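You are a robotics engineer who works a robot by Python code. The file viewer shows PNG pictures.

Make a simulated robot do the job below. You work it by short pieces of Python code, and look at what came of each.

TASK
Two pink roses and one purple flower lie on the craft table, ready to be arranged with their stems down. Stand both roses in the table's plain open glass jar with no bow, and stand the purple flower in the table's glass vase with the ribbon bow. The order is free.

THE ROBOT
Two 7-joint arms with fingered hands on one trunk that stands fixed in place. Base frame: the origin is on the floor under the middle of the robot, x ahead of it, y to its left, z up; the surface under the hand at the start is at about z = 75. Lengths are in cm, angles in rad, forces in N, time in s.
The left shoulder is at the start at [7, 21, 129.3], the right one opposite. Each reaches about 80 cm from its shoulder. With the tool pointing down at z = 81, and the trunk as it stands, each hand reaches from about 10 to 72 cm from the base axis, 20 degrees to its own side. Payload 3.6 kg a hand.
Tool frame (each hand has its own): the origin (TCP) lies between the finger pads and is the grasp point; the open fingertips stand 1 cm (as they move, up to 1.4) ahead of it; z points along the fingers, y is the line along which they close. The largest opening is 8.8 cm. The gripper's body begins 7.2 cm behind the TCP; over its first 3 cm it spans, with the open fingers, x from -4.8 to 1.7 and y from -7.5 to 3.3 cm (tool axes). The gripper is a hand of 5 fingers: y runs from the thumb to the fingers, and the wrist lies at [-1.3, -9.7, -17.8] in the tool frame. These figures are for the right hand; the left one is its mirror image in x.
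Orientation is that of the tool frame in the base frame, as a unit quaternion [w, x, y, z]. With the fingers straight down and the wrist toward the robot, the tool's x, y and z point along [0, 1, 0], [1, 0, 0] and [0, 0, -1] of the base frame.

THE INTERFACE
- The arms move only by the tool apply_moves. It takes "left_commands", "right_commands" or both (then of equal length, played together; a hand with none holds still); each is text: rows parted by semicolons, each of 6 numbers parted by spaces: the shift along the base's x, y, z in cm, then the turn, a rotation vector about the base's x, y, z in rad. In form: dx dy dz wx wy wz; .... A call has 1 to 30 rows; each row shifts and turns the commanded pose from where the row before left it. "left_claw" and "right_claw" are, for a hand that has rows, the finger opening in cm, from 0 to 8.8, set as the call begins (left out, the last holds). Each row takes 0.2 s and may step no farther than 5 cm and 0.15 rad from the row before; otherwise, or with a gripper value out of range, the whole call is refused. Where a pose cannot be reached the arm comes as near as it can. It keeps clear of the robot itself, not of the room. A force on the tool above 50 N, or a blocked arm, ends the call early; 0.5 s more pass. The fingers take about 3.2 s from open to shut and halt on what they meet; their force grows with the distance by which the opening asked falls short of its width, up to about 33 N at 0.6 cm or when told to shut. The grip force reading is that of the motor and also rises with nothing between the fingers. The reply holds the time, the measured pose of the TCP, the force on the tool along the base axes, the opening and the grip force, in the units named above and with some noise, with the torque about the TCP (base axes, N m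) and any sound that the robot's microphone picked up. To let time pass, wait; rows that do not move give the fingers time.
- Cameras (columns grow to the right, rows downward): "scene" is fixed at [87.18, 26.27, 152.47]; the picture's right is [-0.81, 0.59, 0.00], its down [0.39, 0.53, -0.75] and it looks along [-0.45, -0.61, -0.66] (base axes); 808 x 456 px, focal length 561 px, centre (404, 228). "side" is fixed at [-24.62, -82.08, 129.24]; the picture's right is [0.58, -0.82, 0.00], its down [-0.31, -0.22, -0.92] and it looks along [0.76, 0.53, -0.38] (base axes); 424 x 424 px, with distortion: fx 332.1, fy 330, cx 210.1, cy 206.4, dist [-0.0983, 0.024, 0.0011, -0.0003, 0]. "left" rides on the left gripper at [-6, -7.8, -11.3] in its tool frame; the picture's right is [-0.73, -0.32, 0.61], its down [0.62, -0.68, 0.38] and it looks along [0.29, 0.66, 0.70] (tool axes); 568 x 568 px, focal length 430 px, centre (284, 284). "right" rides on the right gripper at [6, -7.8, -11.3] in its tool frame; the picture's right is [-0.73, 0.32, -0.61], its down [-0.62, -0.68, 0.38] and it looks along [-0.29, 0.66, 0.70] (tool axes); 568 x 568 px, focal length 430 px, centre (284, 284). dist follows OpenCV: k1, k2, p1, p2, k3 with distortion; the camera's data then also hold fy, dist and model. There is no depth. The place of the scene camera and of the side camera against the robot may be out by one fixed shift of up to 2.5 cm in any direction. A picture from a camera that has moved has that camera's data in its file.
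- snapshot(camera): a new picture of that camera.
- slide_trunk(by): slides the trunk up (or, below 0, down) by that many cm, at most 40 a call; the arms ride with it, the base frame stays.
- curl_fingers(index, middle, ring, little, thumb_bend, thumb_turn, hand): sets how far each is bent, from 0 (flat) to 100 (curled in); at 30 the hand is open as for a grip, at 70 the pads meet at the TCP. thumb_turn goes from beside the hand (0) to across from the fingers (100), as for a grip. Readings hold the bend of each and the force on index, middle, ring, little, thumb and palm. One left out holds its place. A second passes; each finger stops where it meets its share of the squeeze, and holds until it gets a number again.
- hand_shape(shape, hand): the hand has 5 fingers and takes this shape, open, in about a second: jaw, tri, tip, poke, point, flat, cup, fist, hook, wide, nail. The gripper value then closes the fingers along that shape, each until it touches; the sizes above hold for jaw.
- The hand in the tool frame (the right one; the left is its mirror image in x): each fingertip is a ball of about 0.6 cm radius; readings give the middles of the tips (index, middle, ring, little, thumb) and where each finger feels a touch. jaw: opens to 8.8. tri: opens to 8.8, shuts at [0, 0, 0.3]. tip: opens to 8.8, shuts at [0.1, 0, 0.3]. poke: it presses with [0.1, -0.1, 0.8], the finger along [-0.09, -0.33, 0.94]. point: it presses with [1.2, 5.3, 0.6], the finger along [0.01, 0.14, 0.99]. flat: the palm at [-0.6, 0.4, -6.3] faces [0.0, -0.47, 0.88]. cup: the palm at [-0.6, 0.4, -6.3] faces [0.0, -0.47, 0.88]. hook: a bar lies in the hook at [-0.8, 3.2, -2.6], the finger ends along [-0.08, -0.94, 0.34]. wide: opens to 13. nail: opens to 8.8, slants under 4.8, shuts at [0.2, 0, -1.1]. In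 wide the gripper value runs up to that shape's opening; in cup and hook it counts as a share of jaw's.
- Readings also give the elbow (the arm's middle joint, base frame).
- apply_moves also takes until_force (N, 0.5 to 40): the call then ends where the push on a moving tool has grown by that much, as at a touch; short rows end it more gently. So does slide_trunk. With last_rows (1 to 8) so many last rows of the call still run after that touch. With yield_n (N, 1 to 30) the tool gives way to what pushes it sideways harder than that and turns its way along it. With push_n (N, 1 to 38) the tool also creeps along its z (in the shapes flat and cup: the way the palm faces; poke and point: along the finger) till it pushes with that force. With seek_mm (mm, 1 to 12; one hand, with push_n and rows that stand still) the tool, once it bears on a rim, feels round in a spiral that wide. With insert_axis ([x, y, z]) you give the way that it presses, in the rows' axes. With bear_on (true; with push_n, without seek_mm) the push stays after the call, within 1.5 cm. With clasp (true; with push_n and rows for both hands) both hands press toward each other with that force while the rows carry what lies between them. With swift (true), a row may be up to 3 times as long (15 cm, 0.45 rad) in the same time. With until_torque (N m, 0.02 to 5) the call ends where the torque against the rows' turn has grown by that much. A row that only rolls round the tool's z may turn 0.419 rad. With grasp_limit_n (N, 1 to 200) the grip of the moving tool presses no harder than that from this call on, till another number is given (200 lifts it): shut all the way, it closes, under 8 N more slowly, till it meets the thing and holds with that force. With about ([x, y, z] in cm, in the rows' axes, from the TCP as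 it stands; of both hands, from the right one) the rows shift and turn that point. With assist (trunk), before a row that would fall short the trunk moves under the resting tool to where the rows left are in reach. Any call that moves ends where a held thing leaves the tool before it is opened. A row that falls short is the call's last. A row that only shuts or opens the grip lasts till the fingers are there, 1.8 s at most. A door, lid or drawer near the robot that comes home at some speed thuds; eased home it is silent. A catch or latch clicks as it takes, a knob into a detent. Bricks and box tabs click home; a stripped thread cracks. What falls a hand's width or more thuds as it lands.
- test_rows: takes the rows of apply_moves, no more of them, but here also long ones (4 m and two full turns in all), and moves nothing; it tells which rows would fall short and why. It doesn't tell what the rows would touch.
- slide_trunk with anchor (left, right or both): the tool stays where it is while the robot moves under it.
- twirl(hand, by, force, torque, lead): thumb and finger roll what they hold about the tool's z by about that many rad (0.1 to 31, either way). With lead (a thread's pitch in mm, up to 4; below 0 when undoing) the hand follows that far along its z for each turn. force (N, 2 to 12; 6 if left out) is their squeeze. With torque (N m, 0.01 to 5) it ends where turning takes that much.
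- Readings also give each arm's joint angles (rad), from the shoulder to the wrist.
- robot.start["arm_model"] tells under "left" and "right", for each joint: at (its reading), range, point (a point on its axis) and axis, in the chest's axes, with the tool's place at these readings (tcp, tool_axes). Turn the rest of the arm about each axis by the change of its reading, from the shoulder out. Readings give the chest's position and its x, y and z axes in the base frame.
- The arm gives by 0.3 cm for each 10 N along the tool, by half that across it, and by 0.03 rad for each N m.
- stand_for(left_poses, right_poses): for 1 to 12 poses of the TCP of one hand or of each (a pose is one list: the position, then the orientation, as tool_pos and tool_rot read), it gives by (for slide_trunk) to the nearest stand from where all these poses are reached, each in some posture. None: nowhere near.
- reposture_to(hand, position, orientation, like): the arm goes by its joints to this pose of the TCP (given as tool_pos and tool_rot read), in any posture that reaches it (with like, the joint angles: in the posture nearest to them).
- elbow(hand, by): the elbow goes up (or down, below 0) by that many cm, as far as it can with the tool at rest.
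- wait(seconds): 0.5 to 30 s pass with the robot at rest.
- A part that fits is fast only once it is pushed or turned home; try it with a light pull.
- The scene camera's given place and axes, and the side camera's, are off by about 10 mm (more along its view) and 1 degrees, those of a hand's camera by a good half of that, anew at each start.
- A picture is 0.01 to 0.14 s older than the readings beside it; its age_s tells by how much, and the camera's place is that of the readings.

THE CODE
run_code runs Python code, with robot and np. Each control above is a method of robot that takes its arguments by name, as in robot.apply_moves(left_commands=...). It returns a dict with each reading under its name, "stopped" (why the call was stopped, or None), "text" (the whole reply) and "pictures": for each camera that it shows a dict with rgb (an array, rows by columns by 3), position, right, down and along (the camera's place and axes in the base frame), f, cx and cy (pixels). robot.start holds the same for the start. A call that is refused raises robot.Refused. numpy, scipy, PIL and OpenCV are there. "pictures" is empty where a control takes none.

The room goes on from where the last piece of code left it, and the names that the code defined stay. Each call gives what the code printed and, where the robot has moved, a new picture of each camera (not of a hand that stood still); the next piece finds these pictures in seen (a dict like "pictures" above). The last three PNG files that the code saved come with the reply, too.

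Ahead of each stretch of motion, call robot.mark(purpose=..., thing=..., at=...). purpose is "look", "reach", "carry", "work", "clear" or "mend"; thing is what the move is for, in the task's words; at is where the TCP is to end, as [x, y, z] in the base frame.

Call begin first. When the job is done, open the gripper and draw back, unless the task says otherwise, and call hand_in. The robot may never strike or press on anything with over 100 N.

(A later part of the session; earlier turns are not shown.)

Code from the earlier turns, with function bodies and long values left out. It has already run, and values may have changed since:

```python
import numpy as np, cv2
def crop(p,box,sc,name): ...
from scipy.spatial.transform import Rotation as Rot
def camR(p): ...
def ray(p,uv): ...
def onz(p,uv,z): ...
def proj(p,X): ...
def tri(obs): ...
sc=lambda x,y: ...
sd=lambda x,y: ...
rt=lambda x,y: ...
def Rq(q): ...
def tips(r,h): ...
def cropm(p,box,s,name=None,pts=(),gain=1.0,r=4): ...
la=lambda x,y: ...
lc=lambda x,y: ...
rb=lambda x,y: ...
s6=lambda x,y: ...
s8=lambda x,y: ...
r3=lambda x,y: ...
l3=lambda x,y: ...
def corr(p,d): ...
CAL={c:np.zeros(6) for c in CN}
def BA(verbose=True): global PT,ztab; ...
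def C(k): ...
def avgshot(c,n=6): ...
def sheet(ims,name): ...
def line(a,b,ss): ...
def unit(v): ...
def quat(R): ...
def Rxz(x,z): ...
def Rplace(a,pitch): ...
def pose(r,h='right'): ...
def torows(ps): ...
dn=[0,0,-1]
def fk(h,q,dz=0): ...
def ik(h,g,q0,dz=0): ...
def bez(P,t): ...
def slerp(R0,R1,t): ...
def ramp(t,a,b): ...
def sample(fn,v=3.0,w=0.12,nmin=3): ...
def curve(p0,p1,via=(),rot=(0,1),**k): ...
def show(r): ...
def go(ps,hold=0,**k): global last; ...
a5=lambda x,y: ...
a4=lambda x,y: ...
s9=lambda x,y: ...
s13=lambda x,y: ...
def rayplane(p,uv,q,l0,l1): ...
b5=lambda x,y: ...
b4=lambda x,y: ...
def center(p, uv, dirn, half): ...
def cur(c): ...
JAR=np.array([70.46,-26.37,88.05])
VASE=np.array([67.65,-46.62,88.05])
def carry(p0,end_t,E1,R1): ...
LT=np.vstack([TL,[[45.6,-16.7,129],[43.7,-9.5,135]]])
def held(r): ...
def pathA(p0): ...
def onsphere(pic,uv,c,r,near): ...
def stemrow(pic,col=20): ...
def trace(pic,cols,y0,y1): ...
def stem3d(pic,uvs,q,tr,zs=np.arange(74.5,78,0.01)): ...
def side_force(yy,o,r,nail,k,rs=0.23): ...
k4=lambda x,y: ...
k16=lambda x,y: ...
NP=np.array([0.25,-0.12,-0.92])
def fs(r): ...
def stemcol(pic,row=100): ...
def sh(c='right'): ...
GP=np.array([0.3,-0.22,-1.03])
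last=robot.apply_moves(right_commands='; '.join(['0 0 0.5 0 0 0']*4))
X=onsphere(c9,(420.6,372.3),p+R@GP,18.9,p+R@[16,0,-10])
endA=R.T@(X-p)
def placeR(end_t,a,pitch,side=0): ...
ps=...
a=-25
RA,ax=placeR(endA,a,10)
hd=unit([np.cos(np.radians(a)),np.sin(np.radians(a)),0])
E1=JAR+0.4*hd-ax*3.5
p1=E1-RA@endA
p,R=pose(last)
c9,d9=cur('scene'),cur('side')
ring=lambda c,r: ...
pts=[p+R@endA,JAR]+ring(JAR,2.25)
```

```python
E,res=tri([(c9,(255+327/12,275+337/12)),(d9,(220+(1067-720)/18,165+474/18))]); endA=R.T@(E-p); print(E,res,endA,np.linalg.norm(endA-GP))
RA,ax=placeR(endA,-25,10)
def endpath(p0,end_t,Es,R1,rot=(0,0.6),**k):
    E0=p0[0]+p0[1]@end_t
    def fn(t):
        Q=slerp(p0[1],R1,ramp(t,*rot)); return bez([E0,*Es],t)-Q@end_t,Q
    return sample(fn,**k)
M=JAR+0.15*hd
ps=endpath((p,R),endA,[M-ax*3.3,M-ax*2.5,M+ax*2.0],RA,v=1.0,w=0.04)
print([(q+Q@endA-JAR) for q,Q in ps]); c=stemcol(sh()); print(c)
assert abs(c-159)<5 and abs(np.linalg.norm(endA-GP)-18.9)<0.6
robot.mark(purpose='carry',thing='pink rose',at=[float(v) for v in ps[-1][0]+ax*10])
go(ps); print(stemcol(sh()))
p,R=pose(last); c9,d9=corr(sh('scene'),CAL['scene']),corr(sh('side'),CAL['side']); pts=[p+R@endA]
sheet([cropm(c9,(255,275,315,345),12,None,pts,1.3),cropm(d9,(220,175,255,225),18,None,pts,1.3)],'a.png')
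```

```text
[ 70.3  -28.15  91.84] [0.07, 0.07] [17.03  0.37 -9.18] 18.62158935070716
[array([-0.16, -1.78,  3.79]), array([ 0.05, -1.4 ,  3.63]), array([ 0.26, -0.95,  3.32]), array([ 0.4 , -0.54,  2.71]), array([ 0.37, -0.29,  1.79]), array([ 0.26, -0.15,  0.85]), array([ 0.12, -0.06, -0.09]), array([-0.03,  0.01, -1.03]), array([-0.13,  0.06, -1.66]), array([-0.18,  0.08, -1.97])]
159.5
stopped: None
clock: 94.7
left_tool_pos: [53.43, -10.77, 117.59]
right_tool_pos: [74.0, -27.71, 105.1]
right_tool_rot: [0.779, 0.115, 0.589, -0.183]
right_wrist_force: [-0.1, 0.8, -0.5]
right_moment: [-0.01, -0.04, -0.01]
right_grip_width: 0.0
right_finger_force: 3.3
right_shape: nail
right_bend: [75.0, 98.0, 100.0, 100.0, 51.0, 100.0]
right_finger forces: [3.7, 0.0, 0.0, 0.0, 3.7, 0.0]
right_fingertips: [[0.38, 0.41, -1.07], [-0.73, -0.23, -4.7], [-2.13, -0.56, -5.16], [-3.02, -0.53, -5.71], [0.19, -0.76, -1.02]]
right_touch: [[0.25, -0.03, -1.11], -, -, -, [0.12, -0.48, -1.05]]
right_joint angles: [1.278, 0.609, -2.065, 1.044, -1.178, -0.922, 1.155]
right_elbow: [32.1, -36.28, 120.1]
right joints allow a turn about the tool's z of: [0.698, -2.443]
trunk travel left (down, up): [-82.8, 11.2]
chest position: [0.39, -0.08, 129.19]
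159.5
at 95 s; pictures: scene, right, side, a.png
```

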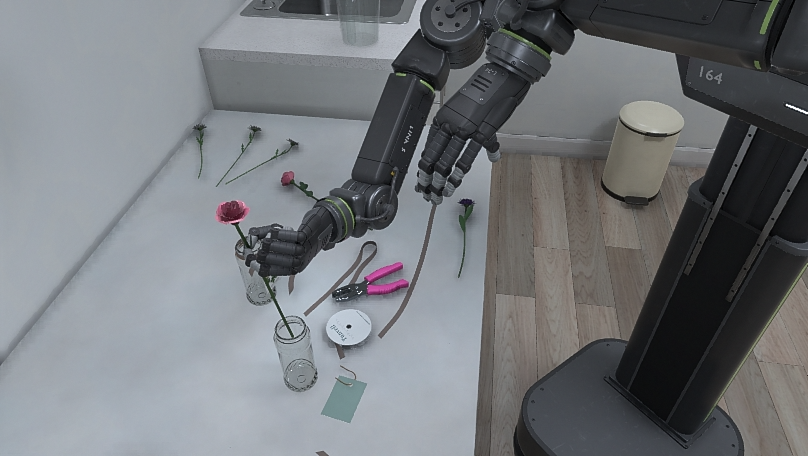

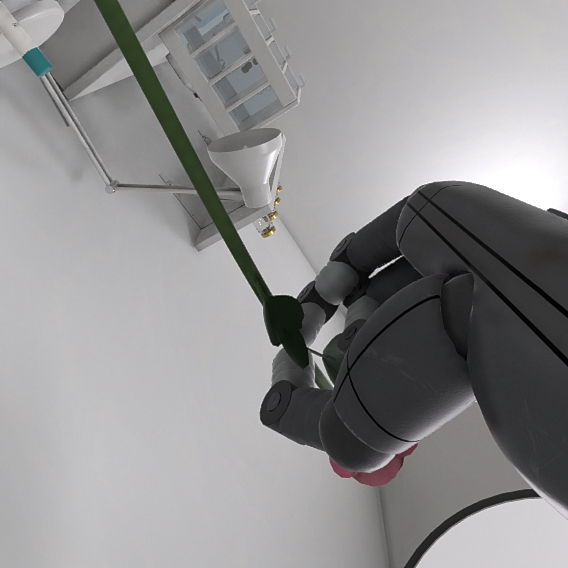

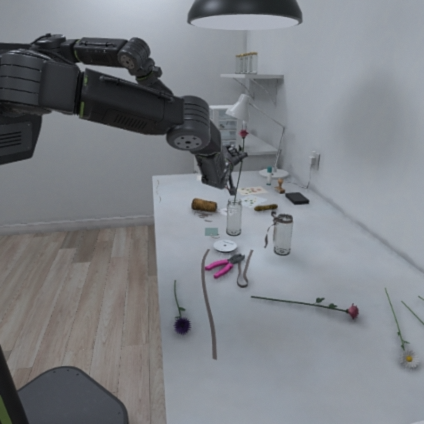

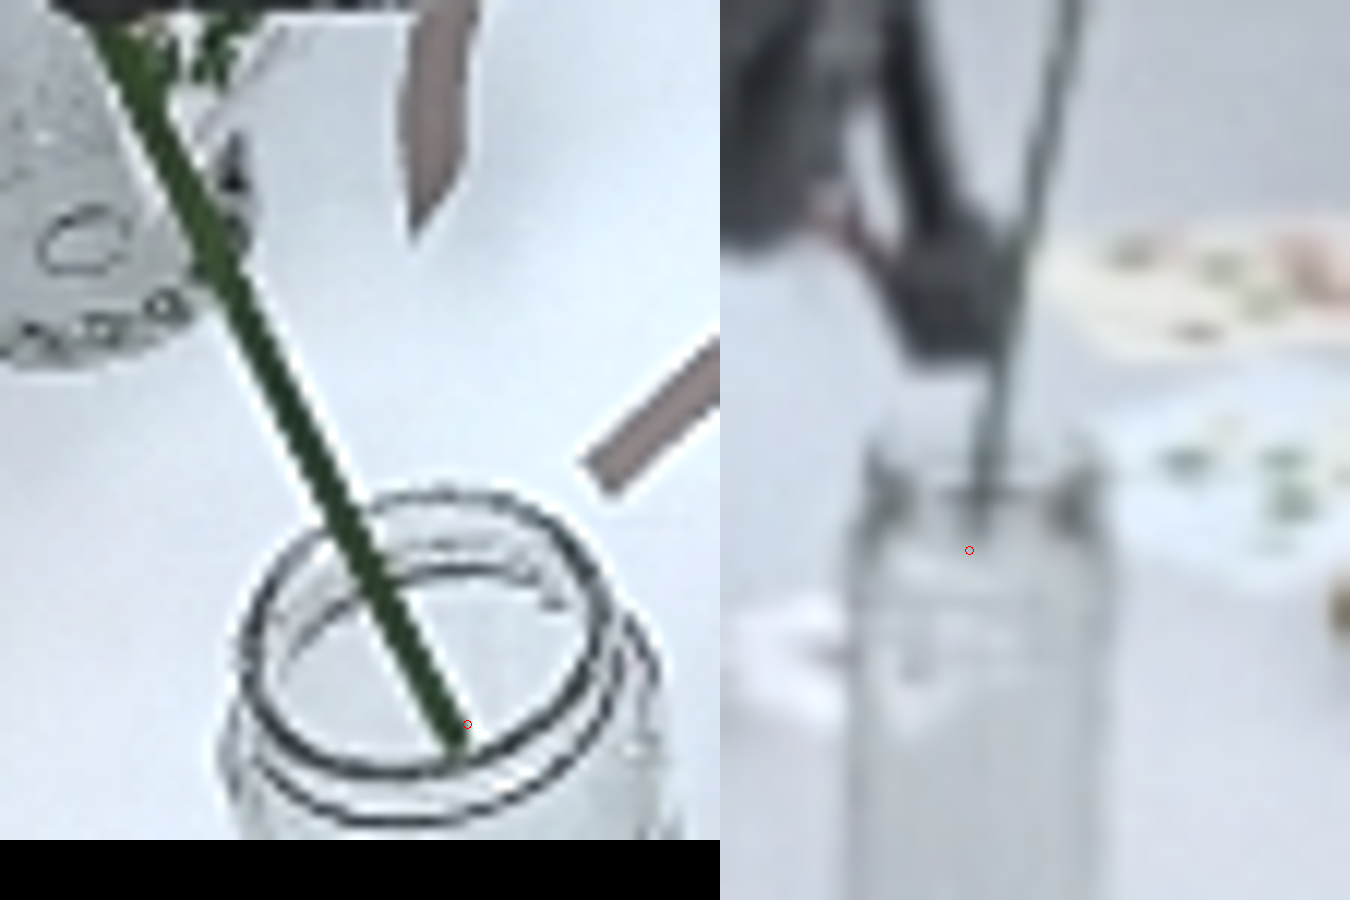

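```python
Eb=np.array([*(JAR-1.5*hd)[:2],76.0]); pb=Eb-RA@endA; cam=pb+RA@[6,-7.8,-11.3]; print(pb,cam,np.linalg.norm((cam-JAR)[:2]))
assert np.linalg.norm((cam-JAR)[:2])>7.5
robot.mark(purpose='carry',thing='pink rose',at=[float(v) for v in pb])
go(curve(pose(last),(pb,RA),v=1.3))
robot.mark(purpose='clear',thing='pink rose',at=[float(v) for v in pb])
last=robot.apply_moves(right_commands='0 0 0 0 0 0',right_claw=4.7); fs(last)
```

```text
[ 72.95 -27.27  94.9 ] [ 61.18 -30.68  86.28] 10.230095438884366
stopped: None
clock: 98.3
left_tool_pos: [53.43, -10.77, 117.58]
right_tool_pos: [72.97, -27.18, 94.8]
right_tool_rot: [0.776, 0.119, 0.592, -0.184]
right_wrist_force: [0.0, -0.7, 0.6]
right_moment: [-0.03, -0.01, 0.01]
right_grip_width: 0.0
right_finger_force: 3.7
right_shape: nail
right_bend: [75.0, 98.0, 100.0, 100.0, 51.0, 100.0]
right_finger forces: [3.7, 0.0, 0.1, 0.0, 3.5, 0.1]
right_fingertips: [[0.38, 0.41, -1.07], [-0.73, -0.23, -4.7], [-2.13, -0.56, -5.16], [-3.02, -0.53, -5.71], [0.19, -0.76, -1.02]]
right_touch: [[0.36, 0.05, -1.09], -, -, -, [0.17, -0.41, -1.18]]
right_joint angles: [0.997, 0.328, -2.077, 0.469, -1.302, -0.998, 1.461]
right_elbow: [31.1, -28.26, 111.93]
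right joints allow a turn about the tool's z of: [0.0, -1.92]
trunk travel left (down, up): [-82.8, 11.2]
chest position: [0.38, -0.06, 129.19]
99.9 None 0.1 [0.0, 0.0, 0.0, 0.1, 0.1, 0.1] [[0.2, 3.05, -1.07], [-0.07, -2.93, -1.12]] None
at 100 s; pictures: scene, right, side
```

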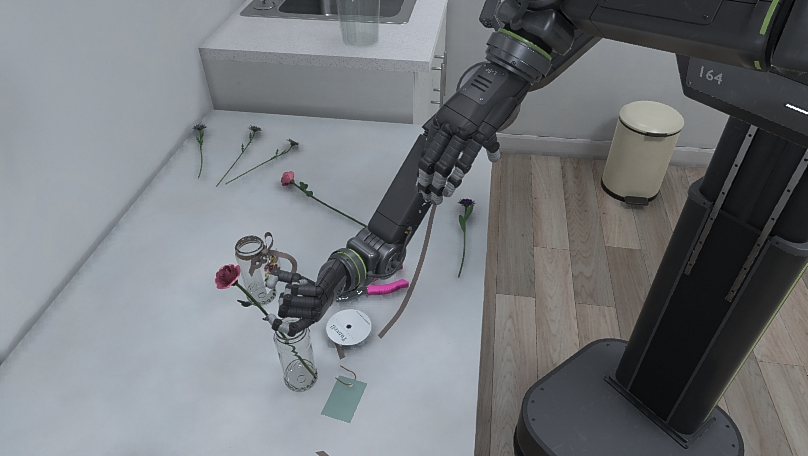

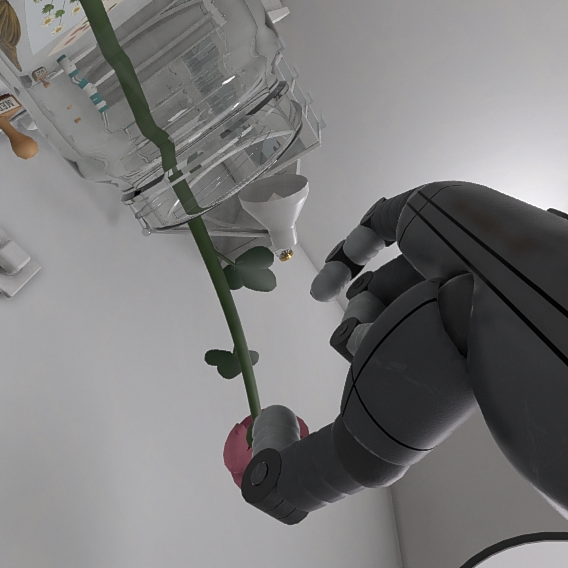

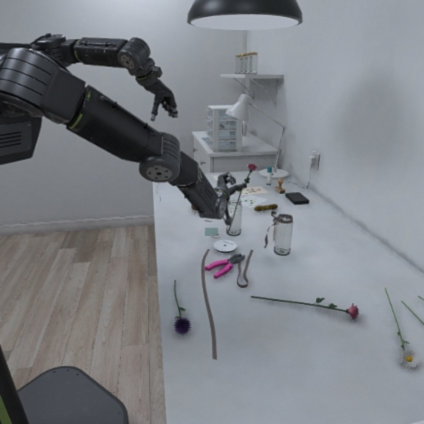

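```python
cs,cd=C('scene0'),C('side0')
p10,p12=[onz(cs,(440+(x-480)/12,190+y/12),z) for x,y,z in[(775,592,75.85),(773,505,76.0)]]
d=unit([*(p10-p12)[:2],0]); Rg=Rxz(d,dn); sp=p12+0.45*(p10-p12); pre=sp-Rg@NP; pre[2]=79.3; print(sp,d)
p,R=pose(last)
ps=curve((p,R),(pre,Rg),via=[p-hd*20+[0,-5,3],pre+[5,1,13]],rot=(0.08,0.92),v=3.2,w=0.125)
for q,Q in ps[::3]: print(q,'cam',q+Q@[6,-7.8,-11.3],'wrist',q+Q@[-1.3,-9.7,-17.8])
robot.mark(purpose='reach',thing='purple flower',at=[float(v) for v in sp-Rg@NP])
go(ps)
```

```text
[ 27.36 -36.05  75.93] [0.64 0.77 0.  ]
[ 72.97 -27.21  94.81] cam [ 61.16 -30.58  86.23] wrist [ 52.97 -28.63  91.55]
[ 66.93 -26.58  95.49] cam [ 54.97 -29.35  86.89] wrist [ 46.87 -27.41  92.35]
[ 58.51 -27.09  95.46] cam [ 45.98 -25.22  87.47] wrist [ 38.56 -23.6   93.91]
[ 52.11 -28.26  94.69] cam [ 39.91 -21.94  88.72] wrist [ 33.16 -21.07  95.99]
[ 46.6  -29.68  93.46] cam [ 35.64 -19.85  90.67] wrist [ 29.43 -20.04  98.45]
[ 41.55 -31.27  91.76] cam [ 32.6  -19.3   92.91] wrist [ 26.73 -20.74 100.82]
[ 36.76 -32.95  89.44] cam [ 30.31 -20.52  94.77] wrist [ 24.55 -23.22 102.43]
[ 32.02 -34.73  86.01] cam [ 28.26 -23.55  95.24] wrist [ 22.34 -27.37 102.28]
[ 27.69 -36.23  80.24] cam [ 25.54 -26.62  91.54] wrist [ 19.41 -31.01  98.04]
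stopped: None
clock: 106.4
left_tool_pos: [53.43, -10.77, 117.58]
right_tool_pos: [27.37, -36.33, 79.36]
right_tool_rot: [0.001, 0.905, 0.425, -0.002]
right_wrist_force: [-0.3, 0.1, 0.6]
right_moment: [0.0, 0.03, 0.02]
right_grip_width: 4.76
right_finger_force: 0.2
right_shape: nail
right_bend: [55.0, 93.0, 95.0, 96.0, 38.0, 100.0]
right_finger forces: [0.0, 0.1, 0.1, 0.0, 0.0, 0.0]
right_fingertips: [[0.08, 2.98, -1.04], [-0.68, -0.3, -3.95], [-2.08, -0.57, -4.58], [-3.17, -0.67, -5.17], [-0.07, -2.93, -1.12]]
right_joint angles: [-0.705, 0.487, 0.037, 2.07, -0.201, -0.99, 1.145]
right_elbow: [-8.33, -35.45, 106.56]
right joints allow a turn about the tool's z of: [0.873, -1.222]
trunk travel left (down, up): [-82.8, 11.2]
chest position: [0.13, -0.12, 129.24]
at 106 s; pictures: scene, right, side
```

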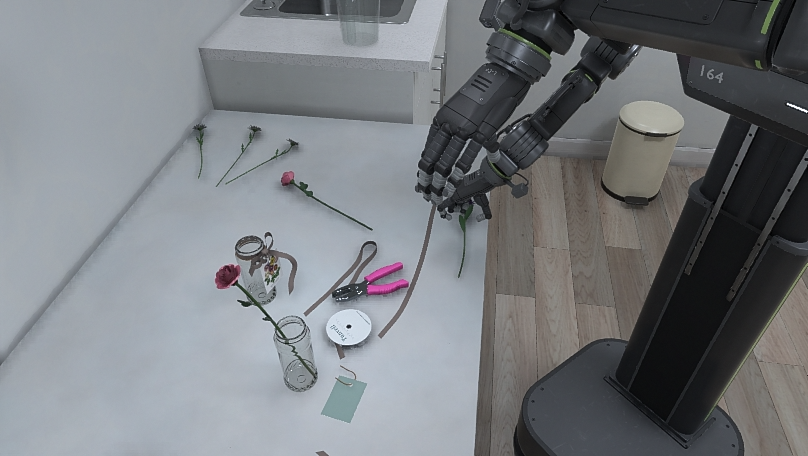

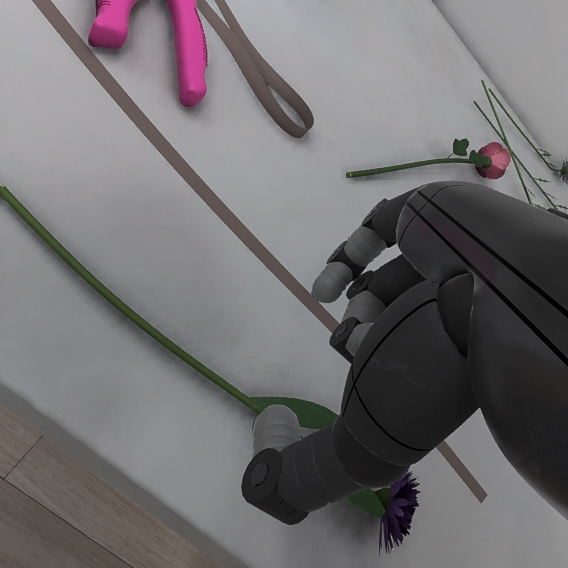

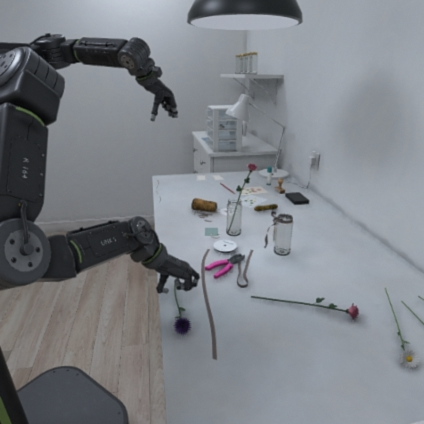

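```python
cr=corr(avgshot('right',6),CAL['right']); c8=corr(avgshot('scene',6),CAL['scene']); d8=corr(avgshot('side',6),CAL['side']); p,R=pose(last)
tr=trace(cr,range(10,245,5),170,420)
def stem3d(pic,uvs,q,tr,zs=np.arange(74,79,0.01),deg=3):
    f=np.poly1d(np.polyfit(tr[:,0],tr[:,1],deg)); out=[]
    for u in uvs:
        Xs=[onz(pic,u,z) for z in zs]; U=np.array([proj(q,X) for X in Xs]); out.append(Xs[int(np.argmin(abs(f(U[:,0])-U[:,1])))])
    return np.array(out)
uvs=[center(c8,(440+(x-480)/12,190+y/12),(0.1,-1),4)[0] for x,y in[(716,1010),(735,940),(752,860),(765,780),(772,700),(775,640),(775,592),(774,550)]]
SP=stem3d(c8,uvs,cr,tr)
eP=tri([(c8,(440+(704-480)/12,190+1052/12)),(cr,(2,187))]); print(eP); eP=eP[0]
for X,u in zip(SP,uvs): print(u,round(np.linalg.norm(X-eP),1),X,R.T@(X-p))
print('width',center(cr,(200,367),(1,0.7),12)[1]*((SP[-2]-cr['position'])@cr['along'])/430)
print('B_end',proj(cr,PT['B_end']),'B_head',proj(cr,PT['B_head']),'P_head',proj(cr,PT['P_head']))
c0=C('right0')
print('knot',tri([(cs,sc(381,606)),(c0,rb(1176,889))]),'loop',tri([(cs,sc(394,530)),(c0,rb(1240,1030))]),tri([(cs,sc(394,530)),(c0,rb(1163,760))]),tri([(cs,sc(325,695)),(c0,rb(1163,760))]),'tail',tri([(cs,sc(479,778)),(c0,rb(900,1104))]))
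cropm(cr,(170,330,430,560),5,'a.png',list(SP),1.8)
```

```text
(array([ 35.53, -28.41,  75.04]), [0.11, 0.11])
[459.57 274.16] 0.7 [ 35.05 -28.61  75.45] [10.86  0.98  3.86]
[461.15 268.32] 2.2 [ 33.75 -29.65  75.4 ] [9.23 0.64 3.92]
[462.72 261.67] 4.0 [ 32.35 -30.8   75.47] [7.46 0.3  3.86]
[463.9  255.01] 5.8 [ 31.01 -32.    75.57] [5.67 0.04 3.76]
[464.38 248.34] 7.7 [ 29.68 -33.39  75.59] [ 3.76 -0.1   3.75]
[464.63 243.34] 9.1 [ 28.72 -34.42  75.66] [ 2.35 -0.18  3.69]
[464.58 239.33] 10.3 [ 27.96 -35.32  75.68] [ 1.17 -0.2   3.67]
[464.6  235.84] 11.3 [ 27.31 -36.06  75.75] [ 0.18 -0.22  3.61]
width 0.3400939752191862
B_end [350.87 173.78] B_head [494.48 160.82] P_head [402.33 509.54]
knot (array([ 66.09, -43.81,  87.68]), [0.02, 0.02]) loop (array([ 63.57, -47.21,  88.04]), [0.22, 0.22]) (array([ 64.89, -42.02,  92.02]), [0.76, 0.76]) (array([ 70.12, -41.41,  86.98]), [0.22, 0.22]) tail (array([ 64.03, -42.23,  76.91]), [0.01, 0.01])
at 110 s; pictures: a.png
```

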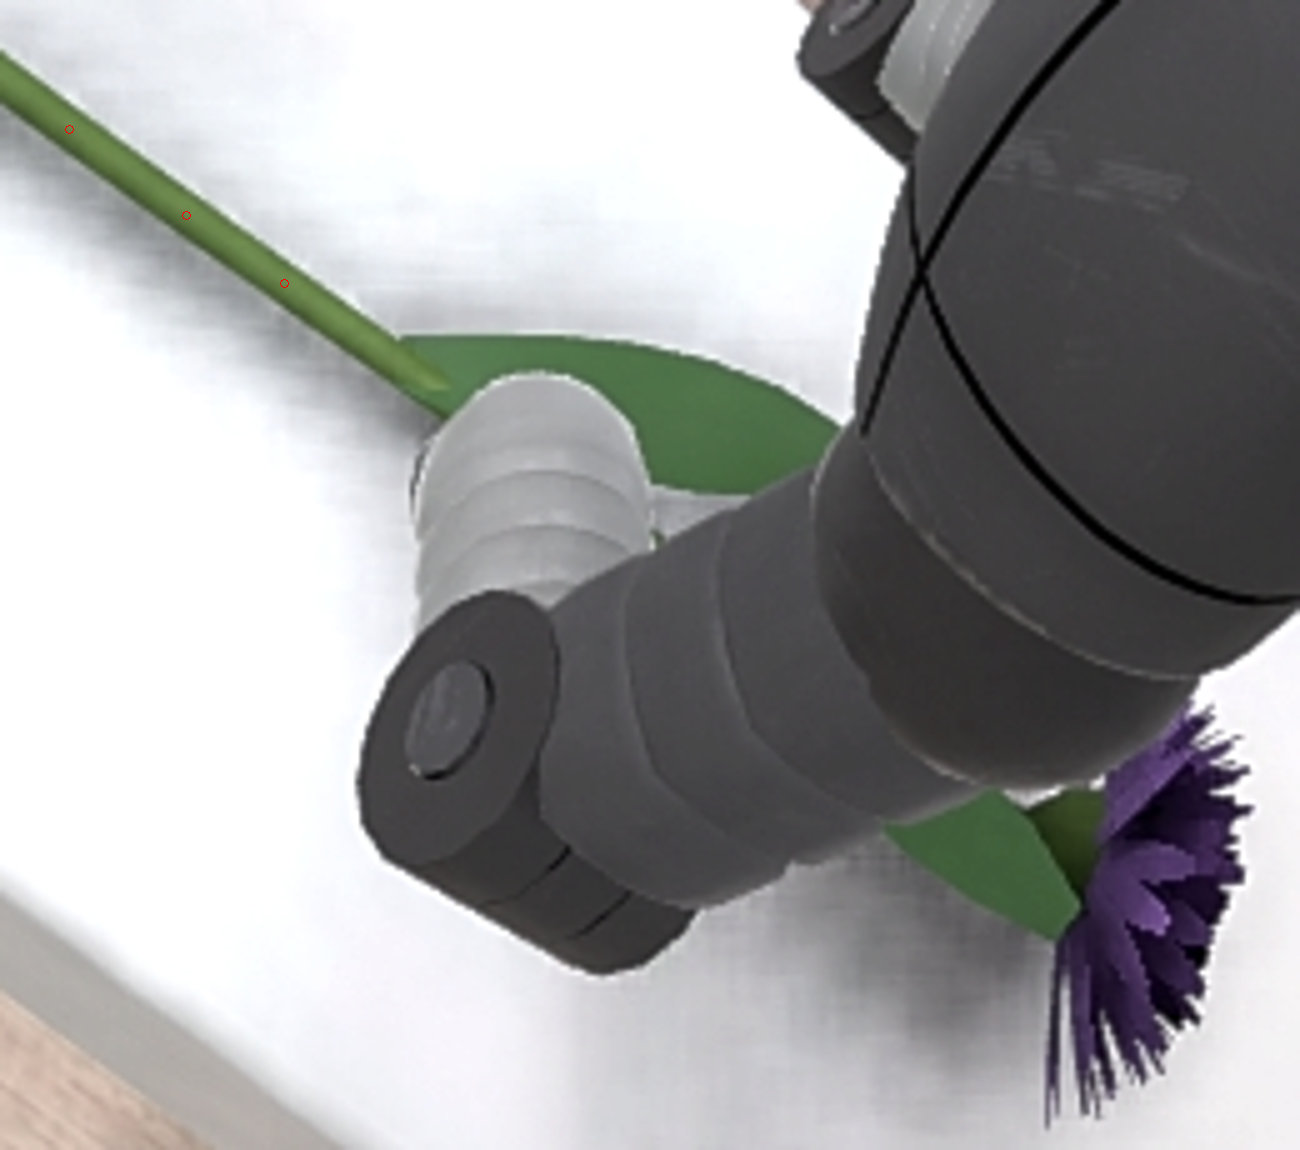

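```python
d=unit([*(SP[-3]-SP[-1])[:2],0]); Rg=Rxz(d,dn); sp=onz(c8,uvs[-1],75.66)-0.25*d; tgt=sp-Rg@np.array([0.27,-0.17,0]); tgt[2]=74.66; print(d,sp,tgt)
robot.mark(purpose='reach',thing='purple flower',at=[float(v) for v in tgt])
go(curve(pose(last),(tgt,Rg),v=0.5),right_claw=1.5,until_force=2.5)
p,R=pose(last); print('stem in tool',R.T@(sp-p)); i1=cropm(corr(sh(),CAL['right']),(220,270,370,440),5,None,[sp],1.6)
if abs(p[2]-74.66)<0.16 and max(last['right_finger forces'])<1:
    last=robot.apply_moves(right_commands='0 0 0 0 0 0; 0 0 0 0 0 0',right_claw=0,grasp_limit_n=3); fs(last)
sheet([i1,cropm(corr(sh(),CAL['right']),(220,270,370,440),5,None,[sp],1.6)],'a.png')
```

```text
[0.65 0.76 0.  ] [ 27.07 -36.32  75.66] [ 27.03 -36.64  74.66]
stopped: None
clock: 113.2
left_tool_pos: [53.42, -10.76, 117.58]
right_tool_pos: [26.93, -36.76, 74.65]
right_tool_rot: [-0.001, 0.909, 0.416, 0.002]
right_wrist_force: [-0.3, 0.0, 0.2]
right_moment: [-0.01, -0.01, 0.0]
right_grip_width: 1.51
right_finger_force: 0.0
right_shape: nail
right_bend: [72.0, 93.0, 95.0, 96.0, 50.0, 100.0]
right_finger forces: [0.0, 0.0, 0.1, 0.0, 0.0, 0.0]
right_fingertips: [[0.23, 1.42, -0.98], [-0.68, -0.3, -3.95], [-2.08, -0.57, -4.58], [-3.17, -0.67, -5.17], [0.24, -1.42, -1.2]]
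right_joint angles: [-0.651, 0.421, 0.009, 1.887, -0.276, -0.852, 1.18]
right_elbow: [-7.54, -33.62, 105.09]
right joints allow a turn about the tool's z of: [1.047, -5.76]
trunk travel left (down, up): [-82.8, 11.2]
chest position: [0.13, -0.11, 129.24]
stem in tool [ 0.43 -0.18 -1.01]
114.8 None 2.7 [2.4, 0.0, 0.0, 0.0, 2.3, 0.0] [[0.39, 0.41, -1.03], [0.2, -0.82, -1.13]] [[0.28, -0.06, -1.01], None, None, None, [0.16, -0.31, -0.98]]
at 115 s; pictures: scene, right, side, a.png
```

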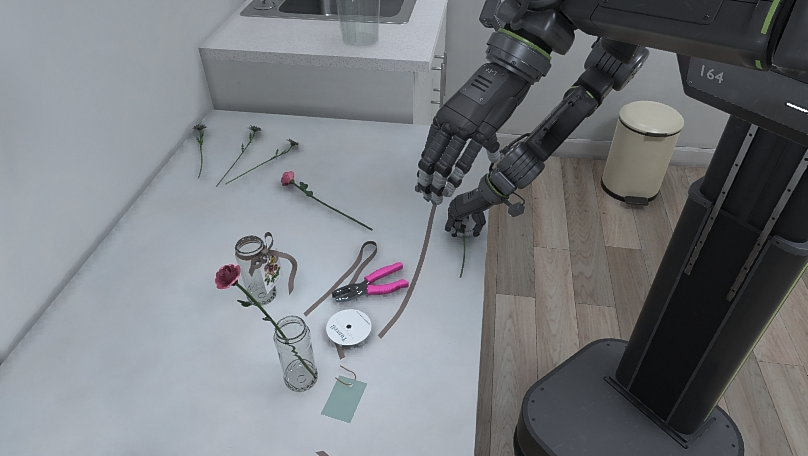

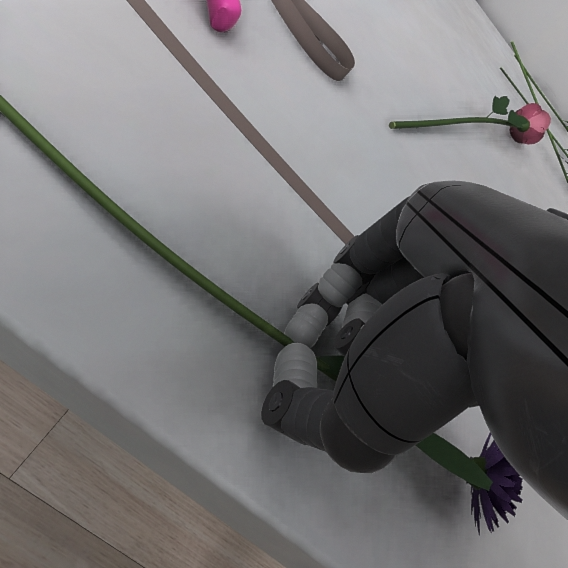

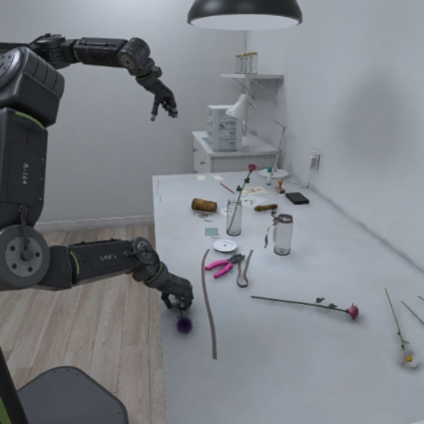

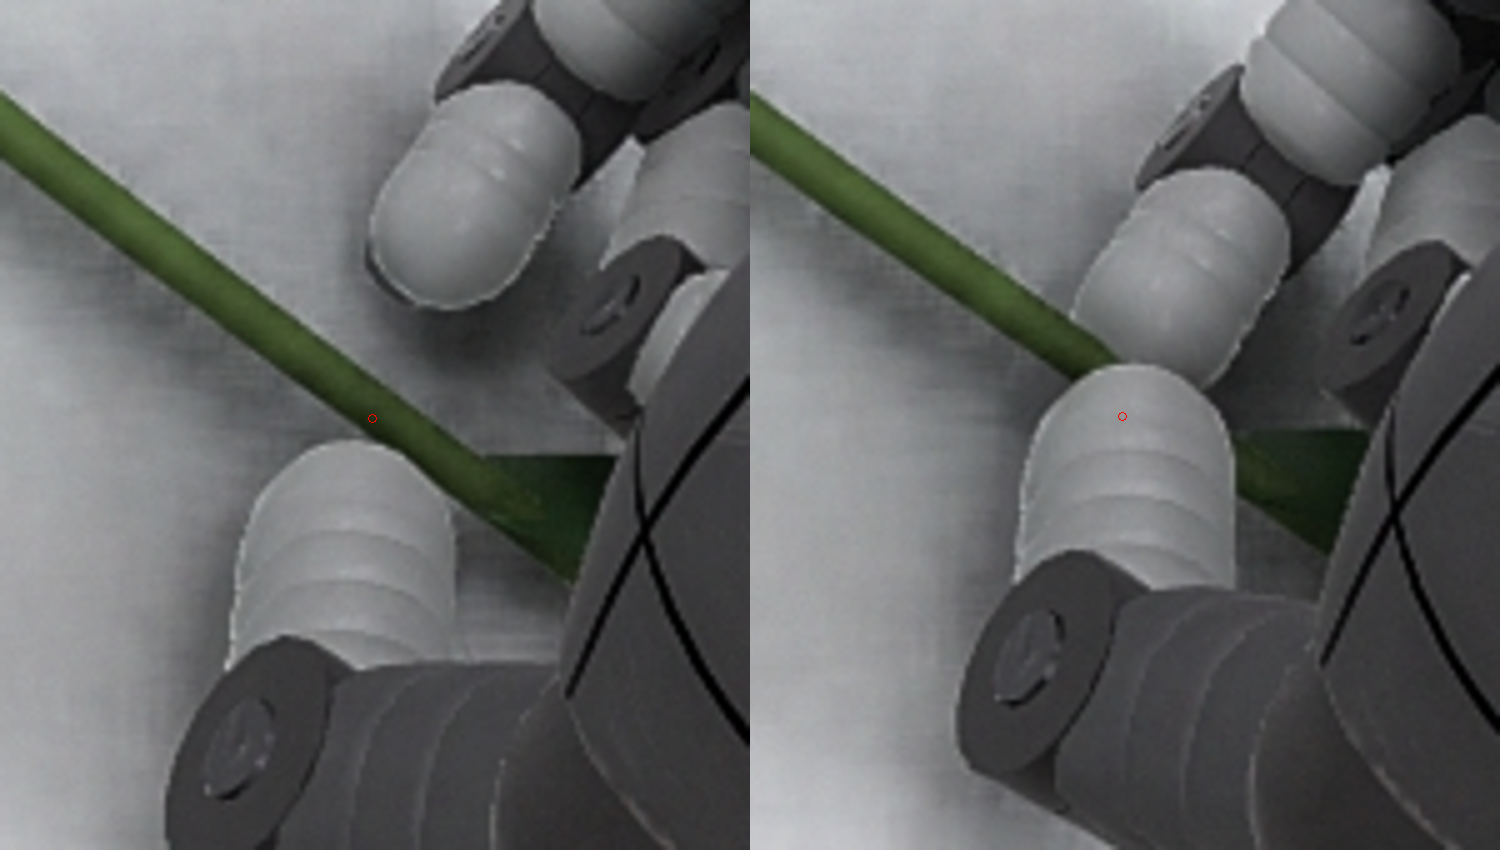

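```python
robot.mark(purpose='carry',thing='purple flower',at=[float(v) for v in np.array(last['right_tool_pos'])+[0,0,6]])
last=robot.apply_moves(right_commands='; '.join(['0 0 0 0 0 0']*2+['0 0 0.2 0 0 0','0 0 0.4 0 0 0']+['0 0 0.6 0 0 0']*9),grasp_limit_n=8); fs(last); print([stemcol(sh(),150) for i in range(5)])
```

```text
118.1 None 7.2 [10.0, 0.0, 0.1, 0.0, 8.6, 0.0] [[0.27, 0.34, -0.94], [0.24, -0.7, -1.18]] [[0.24, -0.14, -0.6], None, None, None, [0.33, -0.28, -0.77]]
[31.0, 31.0, 31.0, 31.0, 31.0]
at 119 s; pictures: scene, right, side
```

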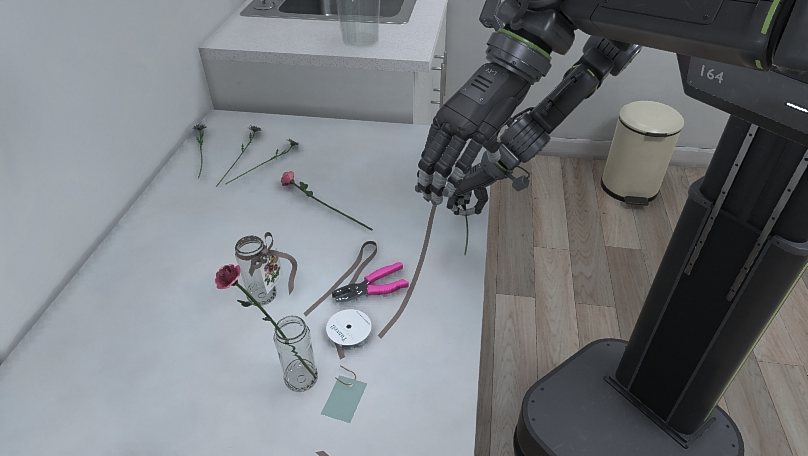

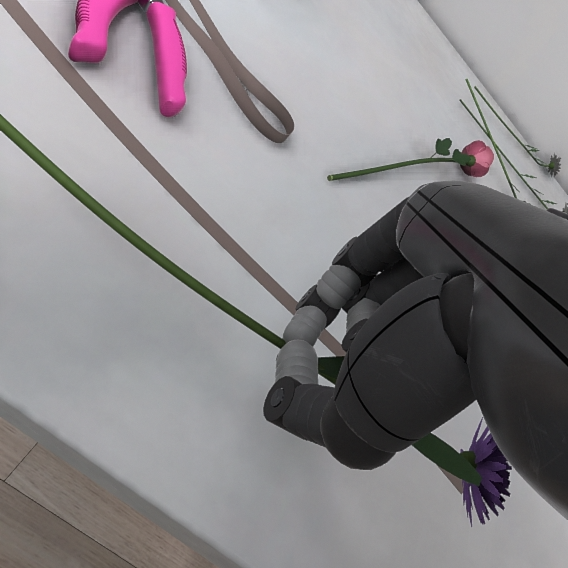

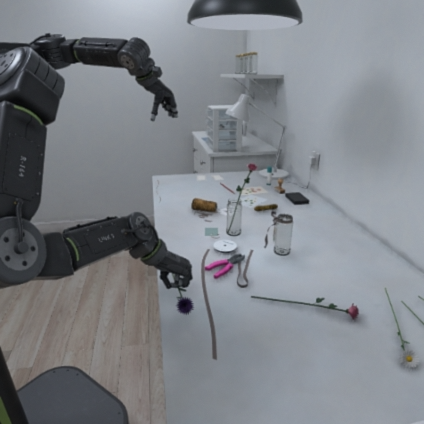

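```python
p,R=pose(last); GP=np.array([0.27,-0.2,-0.75])
endP=R.T@(onsphere(cur('scene'),(465,255),p+R@GP,11.7,p+R@[12,0.8,-0.3])-p); print(endP)
a=-42; RP,ax=placeR(endP,a,10); hd=unit([np.cos(np.radians(a)),np.sin(np.radians(a)),0]); M=VASE+0.15*hd; p1=M-ax*3.0-RP@endP
ps=curve((p,R),(p1,RP),via=[p+[8,-6,14],p1+[-12,3,2]],rot=(0.0,0.85),v=2.6,w=0.11)
assert all(np.linalg.norm((q+Q@endP-VASE)[:2])>9 or (q+Q@endP)[2]>90.5 for q,Q in ps)
print(len(ps),robot.test_rows(right_commands=torows(ps[::2]+[ps[-1],(p1+ax*12.5,RP)]))['text'])
robot.mark(purpose='carry',thing='purple flower',at=[float(v) for v in p1+ax*12.5])
go(ps); print(stemcol(sh(),150))
p,R=pose(last); c9,d9=corr(sh('scene'),CAL['scene']),corr(sh('side'),CAL['side']); pts=[p+R@endP,VASE]+ring(VASE,2.25)
sheet([cropm(c9,(215,200,275,270),12,None,pts,1.3),cropm(d9,(268,180,303,230),18,None,pts,1.3)],'a.png')
```

```text
[11.96  0.23 -0.58]
25 every row is in reach
right fingertips at the last pose, as now bent (base frame): [[68.2, -46.6, 90.3], [65.2, -44.5, 92.0], [64.9, -44.4, 93.6], [64.7, -44.2, 94.5], [67.4, -47.2, 90.4]]
stopped: None
clock: 126.7
left_tool_pos: [53.44, -10.77, 117.58]
right_tool_pos: [70.46, -49.05, 102.68]
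right_tool_rot: [0.592, 0.264, 0.724, -0.235]
right_wrist_force: [0.1, 0.0, 0.2]
right_moment: [-0.01, -0.02, 0.02]
right_grip_width: 0.0
right_finger_force: 8.5
right_shape: nail
right_bend: [76.0, 100.0, 100.0, 100.0, 53.0, 100.0]
right_finger forces: [10.0, 0.0, 0.1, 0.1, 9.8, 0.1]
right_fingertips: [[0.27, 0.34, -0.94], [-0.64, -0.19, -4.84], [-2.15, -0.39, -5.5], [-3.05, -0.33, -5.88], [0.24, -0.7, -1.18]]
right_touch: [[0.29, -0.04, -0.73], -, -, -, [0.28, -0.26, -0.68]]
right_joint angles: [0.67, 0.85, -0.696, 1.089, -0.41, -0.101, -0.021]
right_elbow: [22.27, -42.8, 113.8]
right joints allow a turn about the tool's z of: [1.571, 0.0]
trunk travel left (down, up): [-82.8, 11.2]
chest position: [0.47, -0.11, 129.26]
38.5
at 127 s; pictures: scene, right, side, a.png
```

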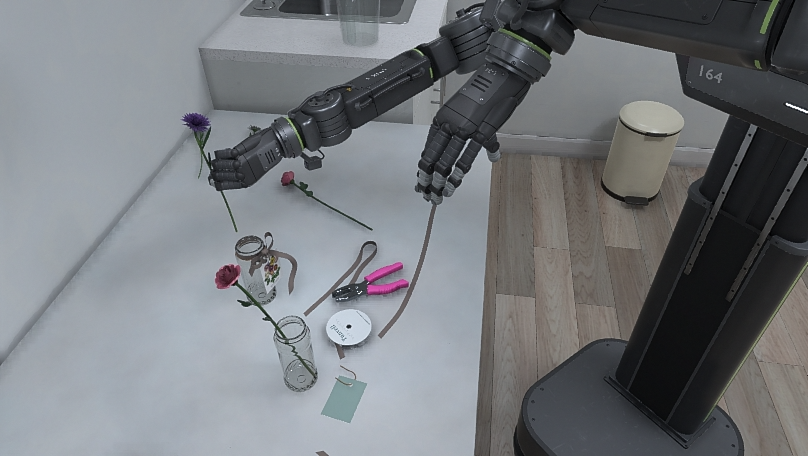

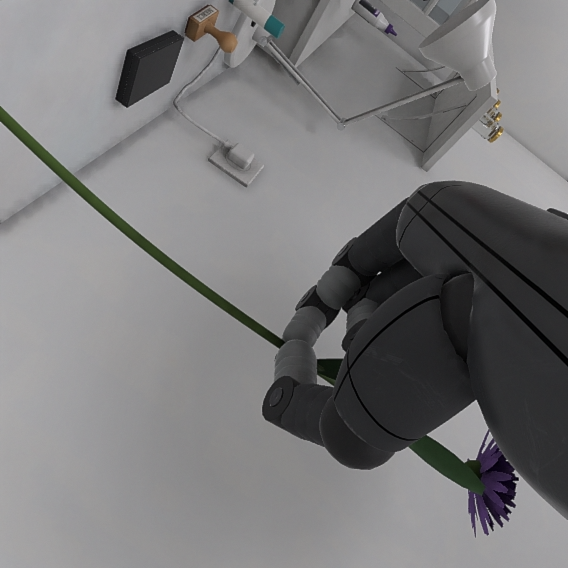

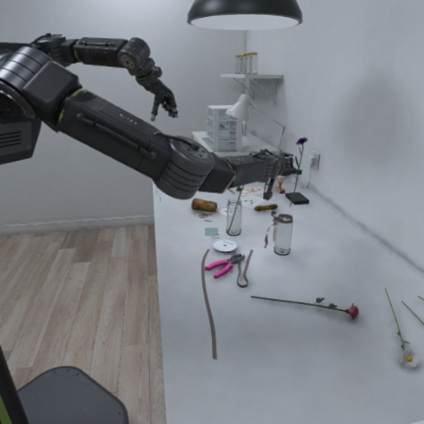

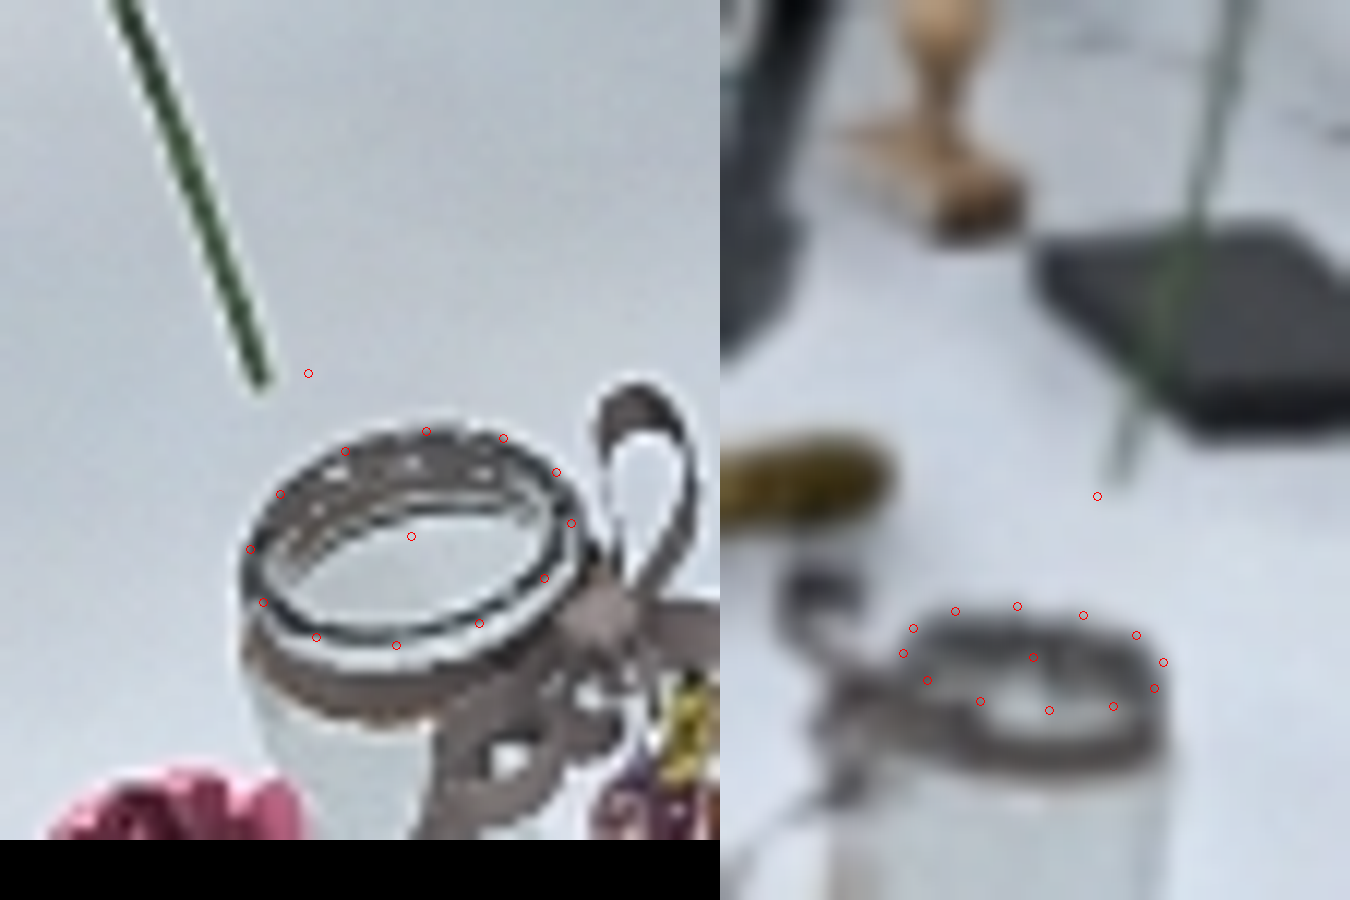

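```python
E,res=tri([(c9,(215+262/12,200+385/12)),(d9,(268+(1117-720)/18,180+484/18))]); endP=R.T@(E-p); print(E,res,endP)
lp=tri([(d9,(268+(822-720)/18,180+562/18)),(c0,rb(1163,760))]); print('bow loop',lp)
zp=max(90.0,lp[0][2]+1.3); Rn_=R
pin=np.array([*(VASE+0.75*hd)[:2],zp]); pb=pin-R@GP; Eb=pb+R@endP; print(pb,Eb-VASE)
ps=endpath((p,R),endP,[np.array([*VASE[:2],90.0])+0.1*hd,np.array([*VASE[:2],87.5]),Eb],R,v=1.2)
print([(q+Q@endP-VASE) for q,Q in ps])
c=stemcol(sh(),150); assert abs(c-38.5)<12 and np.linalg.norm((Eb-VASE)[:2])<2 and zp<91.5
robot.mark(purpose='carry',thing='purple flower',at=[float(v) for v in pb])
go(ps); c=stemcol(sh(),250); print(c)
```

```text
[ 68.92 -47.36  91.09] [0.01, 0.01] [11.8   0.57 -0.05]
bow loop (array([ 69.46, -41.64,  87.89]), [0.17, 0.17])
[ 68.93 -47.49  90.12] [-0.25  0.82 -9.53]
[array([ 1.27, -0.74,  3.04]), array([ 1.02, -0.6 ,  2.77]), array([ 0.65, -0.38,  2.11]), array([ 0.34, -0.17,  1.  ]), array([ 0.17, -0.03, -0.15]), array([ 0.06,  0.09, -1.32]), array([-0.01,  0.2 , -2.49]), array([-0.07,  0.3 , -3.66]), array([-0.11,  0.4 , -4.84]), array([-0.15,  0.51, -6.01]), array([-0.19,  0.61, -7.18]), array([-0.22,  0.71, -8.35]), array([-0.24,  0.78, -9.13]), array([-0.25,  0.82, -9.53])]
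stopped: None
clock: 133.1
left_tool_pos: [53.43, -10.77, 117.58]
right_tool_pos: [68.87, -47.48, 90.2]
right_tool_rot: [0.591, 0.263, 0.723, -0.242]
right_wrist_force: [0.5, -0.7, -0.1]
right_moment: [0.0, 0.02, 0.0]
right_grip_width: 0.0
right_finger_force: 8.0
right_shape: nail
right_bend: [76.0, 100.0, 100.0, 100.0, 53.0, 100.0]
right_finger forces: [10.4, 0.0, 0.1, 0.0, 10.1, 0.0]
right_fingertips: [[0.27, 0.34, -0.94], [-0.64, -0.19, -4.84], [-2.15, -0.39, -5.5], [-3.05, -0.33, -5.88], [0.24, -0.7, -1.18]]
right_touch: [[0.21, -0.08, -0.68], -, -, -, [0.3, -0.29, -0.65]]
right_joint angles: [0.555, 0.41, -0.019, 0.648, -0.689, 0.281, -0.482]
right_elbow: [24.44, -33.3, 106.82]
right joints allow a turn about the tool's z of: [0.175, -0.175]
trunk travel left (down, up): [-82.8, 11.2]
chest position: [0.47, -0.08, 129.26]
150.0
at 133 s; pictures: scene, right, side
```

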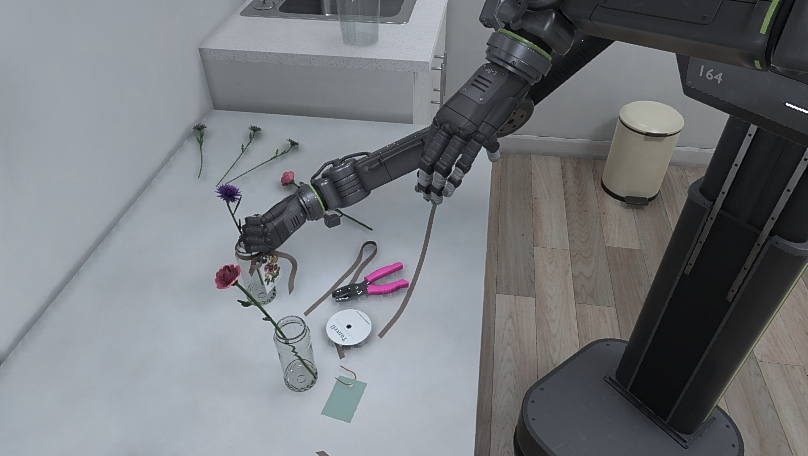

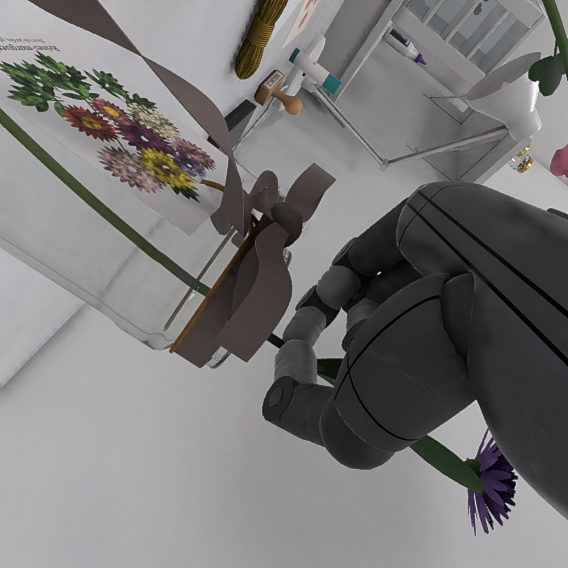

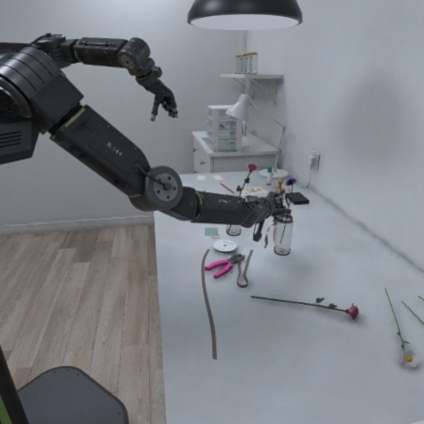

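```python
robot.mark(purpose='clear',thing='purple flower',at=[float(v) for v in last['right_tool_pos']])
last=robot.apply_moves(right_commands='0 0 0 0 0 0',right_claw=4.7); fs(last)
```

```text
134.9 None 0.1 [0.0, 0.0, 0.0, 0.0, 0.1, 0.1] [[-0.02, 3.02, -1.13], [-0.03, -3.03, -1.03]] None
at 135 s; pictures: scene, right, side
```

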